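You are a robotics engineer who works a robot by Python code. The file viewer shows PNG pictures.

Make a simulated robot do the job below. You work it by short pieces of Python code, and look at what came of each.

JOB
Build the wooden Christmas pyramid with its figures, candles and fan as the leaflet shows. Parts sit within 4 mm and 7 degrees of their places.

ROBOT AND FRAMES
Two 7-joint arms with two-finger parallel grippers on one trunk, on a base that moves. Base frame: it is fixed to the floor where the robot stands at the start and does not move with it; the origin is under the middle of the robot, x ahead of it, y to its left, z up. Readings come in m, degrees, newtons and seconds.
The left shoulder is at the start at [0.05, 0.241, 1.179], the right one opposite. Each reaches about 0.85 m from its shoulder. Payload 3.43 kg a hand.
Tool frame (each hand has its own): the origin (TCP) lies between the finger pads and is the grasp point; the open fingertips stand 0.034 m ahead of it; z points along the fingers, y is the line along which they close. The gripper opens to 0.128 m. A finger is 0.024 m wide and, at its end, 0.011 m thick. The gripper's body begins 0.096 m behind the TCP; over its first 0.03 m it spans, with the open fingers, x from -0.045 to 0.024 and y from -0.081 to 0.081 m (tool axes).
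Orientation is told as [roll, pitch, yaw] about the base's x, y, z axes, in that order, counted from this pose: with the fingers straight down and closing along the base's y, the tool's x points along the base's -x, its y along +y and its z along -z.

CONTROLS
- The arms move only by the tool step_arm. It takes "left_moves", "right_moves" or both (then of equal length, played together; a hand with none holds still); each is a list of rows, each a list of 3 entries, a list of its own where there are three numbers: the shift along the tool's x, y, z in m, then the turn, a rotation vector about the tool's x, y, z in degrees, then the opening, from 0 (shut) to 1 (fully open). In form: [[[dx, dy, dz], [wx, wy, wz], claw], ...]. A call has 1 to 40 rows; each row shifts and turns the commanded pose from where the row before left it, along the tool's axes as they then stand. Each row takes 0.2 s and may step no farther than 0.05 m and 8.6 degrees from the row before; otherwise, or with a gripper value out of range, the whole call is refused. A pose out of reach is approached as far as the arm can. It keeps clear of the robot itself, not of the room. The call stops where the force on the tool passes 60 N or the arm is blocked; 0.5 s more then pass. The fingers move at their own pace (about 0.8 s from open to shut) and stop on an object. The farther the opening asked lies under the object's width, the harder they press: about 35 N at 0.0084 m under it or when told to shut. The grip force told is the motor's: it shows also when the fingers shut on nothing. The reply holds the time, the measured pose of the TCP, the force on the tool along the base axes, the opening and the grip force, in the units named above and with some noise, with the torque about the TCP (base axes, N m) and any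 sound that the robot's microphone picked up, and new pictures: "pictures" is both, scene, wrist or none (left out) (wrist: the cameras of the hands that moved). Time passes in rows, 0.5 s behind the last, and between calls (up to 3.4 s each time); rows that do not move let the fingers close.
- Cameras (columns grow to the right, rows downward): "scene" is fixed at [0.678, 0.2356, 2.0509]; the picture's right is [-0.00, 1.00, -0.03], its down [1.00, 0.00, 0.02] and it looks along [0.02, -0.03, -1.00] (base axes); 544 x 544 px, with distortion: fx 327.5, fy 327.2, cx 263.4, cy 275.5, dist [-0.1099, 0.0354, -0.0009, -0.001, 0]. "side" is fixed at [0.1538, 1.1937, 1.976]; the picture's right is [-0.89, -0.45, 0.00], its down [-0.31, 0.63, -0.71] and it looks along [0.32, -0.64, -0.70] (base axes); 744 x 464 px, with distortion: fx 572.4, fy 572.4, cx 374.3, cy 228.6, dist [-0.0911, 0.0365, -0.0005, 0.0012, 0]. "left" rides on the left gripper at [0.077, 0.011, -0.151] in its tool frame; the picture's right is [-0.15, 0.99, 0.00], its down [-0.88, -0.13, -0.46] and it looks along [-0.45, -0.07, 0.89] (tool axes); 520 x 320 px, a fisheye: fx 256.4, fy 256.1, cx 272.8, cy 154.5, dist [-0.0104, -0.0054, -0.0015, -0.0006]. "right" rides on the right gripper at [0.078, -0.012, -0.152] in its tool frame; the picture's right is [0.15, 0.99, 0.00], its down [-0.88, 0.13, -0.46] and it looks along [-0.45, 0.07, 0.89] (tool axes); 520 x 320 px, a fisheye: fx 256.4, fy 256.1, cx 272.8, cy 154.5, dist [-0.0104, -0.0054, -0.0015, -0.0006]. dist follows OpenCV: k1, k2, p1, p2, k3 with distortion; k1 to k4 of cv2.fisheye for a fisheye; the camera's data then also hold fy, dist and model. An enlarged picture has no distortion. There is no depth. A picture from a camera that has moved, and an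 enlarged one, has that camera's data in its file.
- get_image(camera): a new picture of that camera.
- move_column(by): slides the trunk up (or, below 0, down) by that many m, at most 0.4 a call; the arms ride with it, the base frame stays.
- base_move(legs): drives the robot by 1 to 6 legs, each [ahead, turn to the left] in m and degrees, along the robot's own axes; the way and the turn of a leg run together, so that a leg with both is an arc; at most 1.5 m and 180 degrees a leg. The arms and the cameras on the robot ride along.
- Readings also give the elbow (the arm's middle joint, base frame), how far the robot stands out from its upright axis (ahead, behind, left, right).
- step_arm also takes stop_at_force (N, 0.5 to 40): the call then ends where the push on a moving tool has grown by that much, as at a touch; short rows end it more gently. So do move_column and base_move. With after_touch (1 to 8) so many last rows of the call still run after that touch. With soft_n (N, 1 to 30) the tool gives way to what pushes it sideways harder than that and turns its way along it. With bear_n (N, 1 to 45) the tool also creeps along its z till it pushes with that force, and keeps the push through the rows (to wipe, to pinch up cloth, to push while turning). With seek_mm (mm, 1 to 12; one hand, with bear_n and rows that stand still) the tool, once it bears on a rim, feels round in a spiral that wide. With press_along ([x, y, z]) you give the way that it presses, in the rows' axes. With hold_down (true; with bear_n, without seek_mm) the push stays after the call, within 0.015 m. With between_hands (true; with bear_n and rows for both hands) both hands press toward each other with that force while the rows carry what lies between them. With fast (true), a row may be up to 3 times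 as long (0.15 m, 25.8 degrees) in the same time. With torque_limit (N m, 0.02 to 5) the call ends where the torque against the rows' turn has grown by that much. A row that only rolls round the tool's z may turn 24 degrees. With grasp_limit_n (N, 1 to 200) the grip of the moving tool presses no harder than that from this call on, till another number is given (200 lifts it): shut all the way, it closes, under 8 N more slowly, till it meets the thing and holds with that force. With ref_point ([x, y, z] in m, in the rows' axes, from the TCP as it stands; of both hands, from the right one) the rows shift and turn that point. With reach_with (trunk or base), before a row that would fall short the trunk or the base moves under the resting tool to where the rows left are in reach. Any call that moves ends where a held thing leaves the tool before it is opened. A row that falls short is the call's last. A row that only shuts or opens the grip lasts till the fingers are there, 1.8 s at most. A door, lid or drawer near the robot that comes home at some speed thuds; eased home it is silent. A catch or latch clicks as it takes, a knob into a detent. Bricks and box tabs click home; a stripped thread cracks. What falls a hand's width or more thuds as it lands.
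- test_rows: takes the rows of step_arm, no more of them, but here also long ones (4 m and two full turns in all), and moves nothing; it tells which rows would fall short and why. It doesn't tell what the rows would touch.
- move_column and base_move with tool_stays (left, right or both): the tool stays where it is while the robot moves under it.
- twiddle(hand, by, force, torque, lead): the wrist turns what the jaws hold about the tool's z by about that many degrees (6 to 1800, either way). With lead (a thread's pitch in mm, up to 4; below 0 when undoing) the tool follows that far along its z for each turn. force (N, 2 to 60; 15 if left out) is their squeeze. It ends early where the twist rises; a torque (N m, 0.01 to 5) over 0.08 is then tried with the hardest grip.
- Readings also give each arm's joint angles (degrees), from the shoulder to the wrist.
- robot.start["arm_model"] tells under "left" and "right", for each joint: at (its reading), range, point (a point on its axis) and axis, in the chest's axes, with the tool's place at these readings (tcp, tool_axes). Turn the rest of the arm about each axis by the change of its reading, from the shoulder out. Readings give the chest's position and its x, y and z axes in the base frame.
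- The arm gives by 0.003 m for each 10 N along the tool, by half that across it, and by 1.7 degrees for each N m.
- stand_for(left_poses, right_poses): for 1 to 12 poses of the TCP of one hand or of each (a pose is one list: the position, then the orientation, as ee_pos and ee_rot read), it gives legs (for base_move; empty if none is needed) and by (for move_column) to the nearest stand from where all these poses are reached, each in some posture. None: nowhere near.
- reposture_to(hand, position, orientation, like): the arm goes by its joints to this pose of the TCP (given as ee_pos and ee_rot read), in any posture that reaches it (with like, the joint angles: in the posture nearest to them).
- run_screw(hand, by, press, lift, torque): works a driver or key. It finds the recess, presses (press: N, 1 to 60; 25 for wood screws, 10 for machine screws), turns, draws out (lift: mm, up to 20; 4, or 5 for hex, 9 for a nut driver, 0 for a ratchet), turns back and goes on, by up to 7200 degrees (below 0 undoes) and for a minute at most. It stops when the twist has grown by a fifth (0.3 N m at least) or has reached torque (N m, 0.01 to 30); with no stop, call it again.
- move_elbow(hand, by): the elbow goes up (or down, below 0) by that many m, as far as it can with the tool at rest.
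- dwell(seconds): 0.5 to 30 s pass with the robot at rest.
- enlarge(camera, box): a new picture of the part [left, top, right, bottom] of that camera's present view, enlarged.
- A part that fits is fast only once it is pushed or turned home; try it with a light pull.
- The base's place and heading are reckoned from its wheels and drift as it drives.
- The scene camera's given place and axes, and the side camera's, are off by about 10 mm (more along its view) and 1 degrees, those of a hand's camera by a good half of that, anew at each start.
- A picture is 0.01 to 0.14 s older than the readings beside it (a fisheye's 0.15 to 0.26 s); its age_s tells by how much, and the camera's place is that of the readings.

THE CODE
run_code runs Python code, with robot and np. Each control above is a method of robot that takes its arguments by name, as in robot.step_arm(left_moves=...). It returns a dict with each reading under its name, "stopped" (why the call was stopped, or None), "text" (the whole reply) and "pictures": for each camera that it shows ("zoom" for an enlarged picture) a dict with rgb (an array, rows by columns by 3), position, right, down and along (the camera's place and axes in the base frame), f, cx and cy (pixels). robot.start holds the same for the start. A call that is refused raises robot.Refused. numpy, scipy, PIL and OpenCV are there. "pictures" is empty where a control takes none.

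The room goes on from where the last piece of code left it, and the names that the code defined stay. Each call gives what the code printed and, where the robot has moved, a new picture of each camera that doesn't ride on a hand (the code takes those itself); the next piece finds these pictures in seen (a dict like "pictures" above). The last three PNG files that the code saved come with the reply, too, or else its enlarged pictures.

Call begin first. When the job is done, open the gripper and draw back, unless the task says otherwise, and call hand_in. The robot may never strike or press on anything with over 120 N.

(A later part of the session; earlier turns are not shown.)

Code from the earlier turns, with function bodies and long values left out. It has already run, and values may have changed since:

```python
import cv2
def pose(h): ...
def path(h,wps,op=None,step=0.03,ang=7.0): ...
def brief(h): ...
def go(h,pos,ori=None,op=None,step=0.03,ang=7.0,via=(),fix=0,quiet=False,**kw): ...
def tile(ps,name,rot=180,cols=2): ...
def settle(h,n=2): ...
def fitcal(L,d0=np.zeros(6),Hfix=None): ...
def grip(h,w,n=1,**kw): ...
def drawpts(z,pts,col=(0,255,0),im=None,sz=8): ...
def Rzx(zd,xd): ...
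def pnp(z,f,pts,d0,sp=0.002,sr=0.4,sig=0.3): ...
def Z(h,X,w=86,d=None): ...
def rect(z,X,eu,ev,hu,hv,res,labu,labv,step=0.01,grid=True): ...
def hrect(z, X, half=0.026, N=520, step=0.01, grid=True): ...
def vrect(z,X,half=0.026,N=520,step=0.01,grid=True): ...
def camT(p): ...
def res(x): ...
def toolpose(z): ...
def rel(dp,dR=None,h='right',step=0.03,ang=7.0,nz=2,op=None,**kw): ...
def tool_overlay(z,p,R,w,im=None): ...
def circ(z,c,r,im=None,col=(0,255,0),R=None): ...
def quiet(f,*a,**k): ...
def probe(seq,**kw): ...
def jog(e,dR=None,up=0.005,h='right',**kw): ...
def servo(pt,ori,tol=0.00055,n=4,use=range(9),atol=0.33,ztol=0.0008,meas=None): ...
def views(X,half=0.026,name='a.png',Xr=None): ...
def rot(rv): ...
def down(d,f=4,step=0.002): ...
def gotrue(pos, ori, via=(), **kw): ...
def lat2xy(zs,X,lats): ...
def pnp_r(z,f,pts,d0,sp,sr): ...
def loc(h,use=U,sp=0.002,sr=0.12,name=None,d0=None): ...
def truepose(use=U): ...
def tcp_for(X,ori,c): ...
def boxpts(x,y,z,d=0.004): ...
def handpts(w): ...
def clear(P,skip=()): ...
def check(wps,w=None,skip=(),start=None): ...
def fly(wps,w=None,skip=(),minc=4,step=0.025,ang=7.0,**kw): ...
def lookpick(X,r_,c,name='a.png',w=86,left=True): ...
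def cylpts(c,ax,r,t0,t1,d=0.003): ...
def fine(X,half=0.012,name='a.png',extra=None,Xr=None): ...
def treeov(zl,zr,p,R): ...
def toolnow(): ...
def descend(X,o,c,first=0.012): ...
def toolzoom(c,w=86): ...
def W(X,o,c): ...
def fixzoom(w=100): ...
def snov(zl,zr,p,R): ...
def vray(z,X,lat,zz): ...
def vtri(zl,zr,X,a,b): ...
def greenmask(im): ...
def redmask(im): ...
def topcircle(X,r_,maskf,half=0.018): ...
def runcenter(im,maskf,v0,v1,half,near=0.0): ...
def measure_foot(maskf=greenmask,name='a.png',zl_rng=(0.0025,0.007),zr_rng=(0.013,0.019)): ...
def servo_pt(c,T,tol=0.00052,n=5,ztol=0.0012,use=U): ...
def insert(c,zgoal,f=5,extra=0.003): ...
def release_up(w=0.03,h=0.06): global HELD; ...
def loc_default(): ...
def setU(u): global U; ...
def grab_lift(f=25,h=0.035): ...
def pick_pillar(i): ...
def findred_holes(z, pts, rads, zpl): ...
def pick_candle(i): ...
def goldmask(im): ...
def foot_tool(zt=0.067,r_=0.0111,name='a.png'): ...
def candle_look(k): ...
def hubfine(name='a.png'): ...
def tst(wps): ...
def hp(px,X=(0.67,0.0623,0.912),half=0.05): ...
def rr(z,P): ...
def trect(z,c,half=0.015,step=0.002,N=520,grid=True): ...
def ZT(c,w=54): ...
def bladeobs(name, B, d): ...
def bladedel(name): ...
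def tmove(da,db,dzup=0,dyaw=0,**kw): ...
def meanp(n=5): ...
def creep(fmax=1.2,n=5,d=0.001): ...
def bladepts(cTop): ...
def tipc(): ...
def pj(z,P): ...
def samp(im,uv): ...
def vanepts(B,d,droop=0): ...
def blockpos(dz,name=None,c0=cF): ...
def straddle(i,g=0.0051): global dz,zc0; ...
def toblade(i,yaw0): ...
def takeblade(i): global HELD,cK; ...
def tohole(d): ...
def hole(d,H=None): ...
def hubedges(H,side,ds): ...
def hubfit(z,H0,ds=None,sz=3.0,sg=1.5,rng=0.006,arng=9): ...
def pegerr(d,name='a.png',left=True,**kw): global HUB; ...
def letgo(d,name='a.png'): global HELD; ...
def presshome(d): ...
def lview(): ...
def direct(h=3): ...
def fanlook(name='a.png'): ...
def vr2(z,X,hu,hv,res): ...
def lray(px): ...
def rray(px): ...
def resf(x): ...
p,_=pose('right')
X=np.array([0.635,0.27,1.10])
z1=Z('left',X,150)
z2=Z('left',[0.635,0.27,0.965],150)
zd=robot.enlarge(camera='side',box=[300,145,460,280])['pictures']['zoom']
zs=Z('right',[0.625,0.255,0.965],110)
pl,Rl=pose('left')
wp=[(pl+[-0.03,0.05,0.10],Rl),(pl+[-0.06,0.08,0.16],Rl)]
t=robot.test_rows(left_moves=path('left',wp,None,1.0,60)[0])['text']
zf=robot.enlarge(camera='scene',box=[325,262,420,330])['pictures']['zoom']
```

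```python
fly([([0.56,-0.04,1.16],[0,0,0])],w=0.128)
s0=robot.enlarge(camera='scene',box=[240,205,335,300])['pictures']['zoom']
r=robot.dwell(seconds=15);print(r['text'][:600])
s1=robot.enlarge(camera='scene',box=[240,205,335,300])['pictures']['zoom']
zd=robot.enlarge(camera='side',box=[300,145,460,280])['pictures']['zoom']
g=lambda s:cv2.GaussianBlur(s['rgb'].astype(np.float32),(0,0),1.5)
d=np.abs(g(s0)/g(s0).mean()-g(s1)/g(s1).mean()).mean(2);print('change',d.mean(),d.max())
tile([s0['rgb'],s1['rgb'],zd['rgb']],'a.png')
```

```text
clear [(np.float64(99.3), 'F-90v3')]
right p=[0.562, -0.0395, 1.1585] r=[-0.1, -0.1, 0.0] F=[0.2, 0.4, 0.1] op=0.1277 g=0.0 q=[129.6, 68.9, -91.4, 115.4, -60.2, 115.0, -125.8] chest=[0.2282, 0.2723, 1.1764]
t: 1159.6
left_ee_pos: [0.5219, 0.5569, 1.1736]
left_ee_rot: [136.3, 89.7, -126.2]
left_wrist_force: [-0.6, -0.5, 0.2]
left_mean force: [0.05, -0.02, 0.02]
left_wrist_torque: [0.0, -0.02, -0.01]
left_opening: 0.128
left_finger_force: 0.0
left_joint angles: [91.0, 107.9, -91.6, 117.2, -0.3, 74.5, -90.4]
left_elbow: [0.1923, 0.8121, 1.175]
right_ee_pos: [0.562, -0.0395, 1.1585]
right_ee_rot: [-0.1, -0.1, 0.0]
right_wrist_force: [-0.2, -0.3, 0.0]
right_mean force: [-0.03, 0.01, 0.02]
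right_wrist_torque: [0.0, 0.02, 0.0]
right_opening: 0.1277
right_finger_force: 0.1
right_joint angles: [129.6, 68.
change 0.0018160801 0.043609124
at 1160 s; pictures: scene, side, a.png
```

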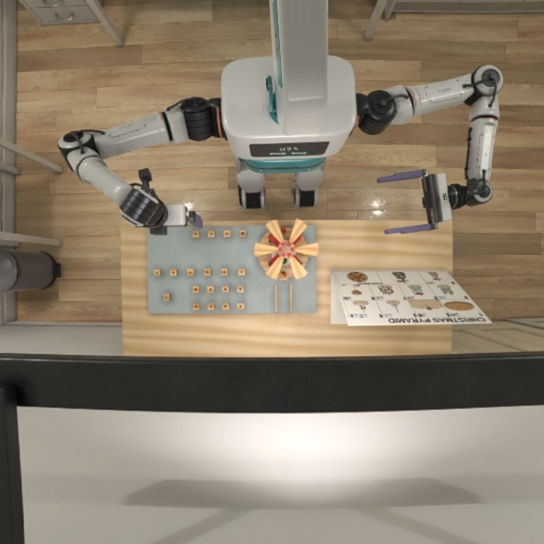

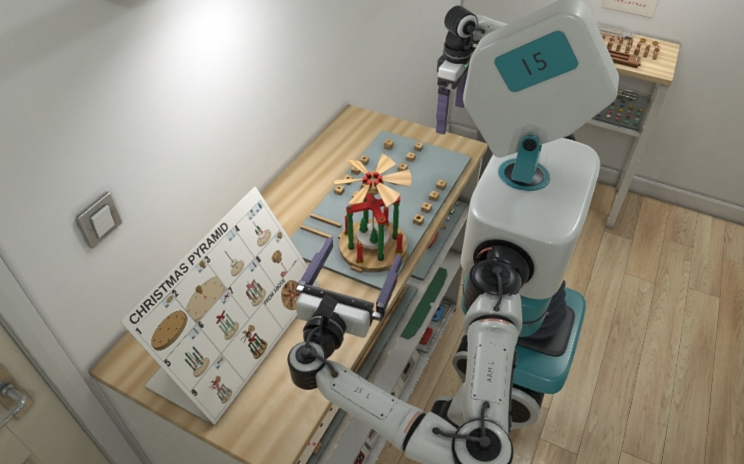

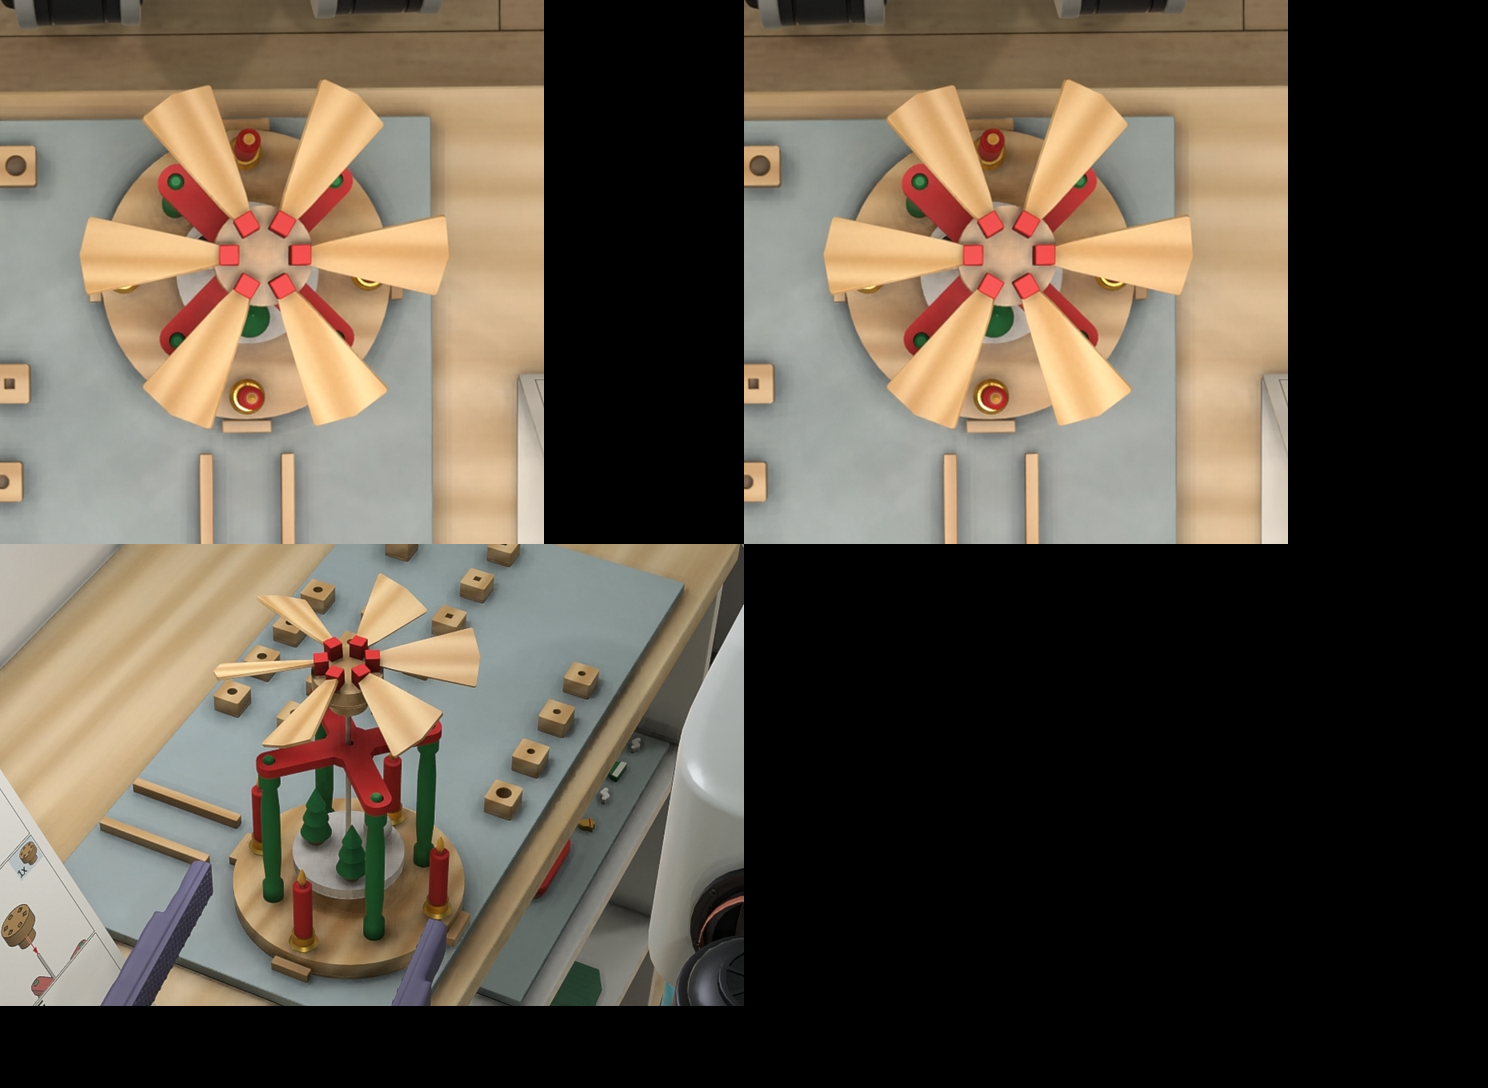

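Request:
hand_in()

```text
Handed in.
```

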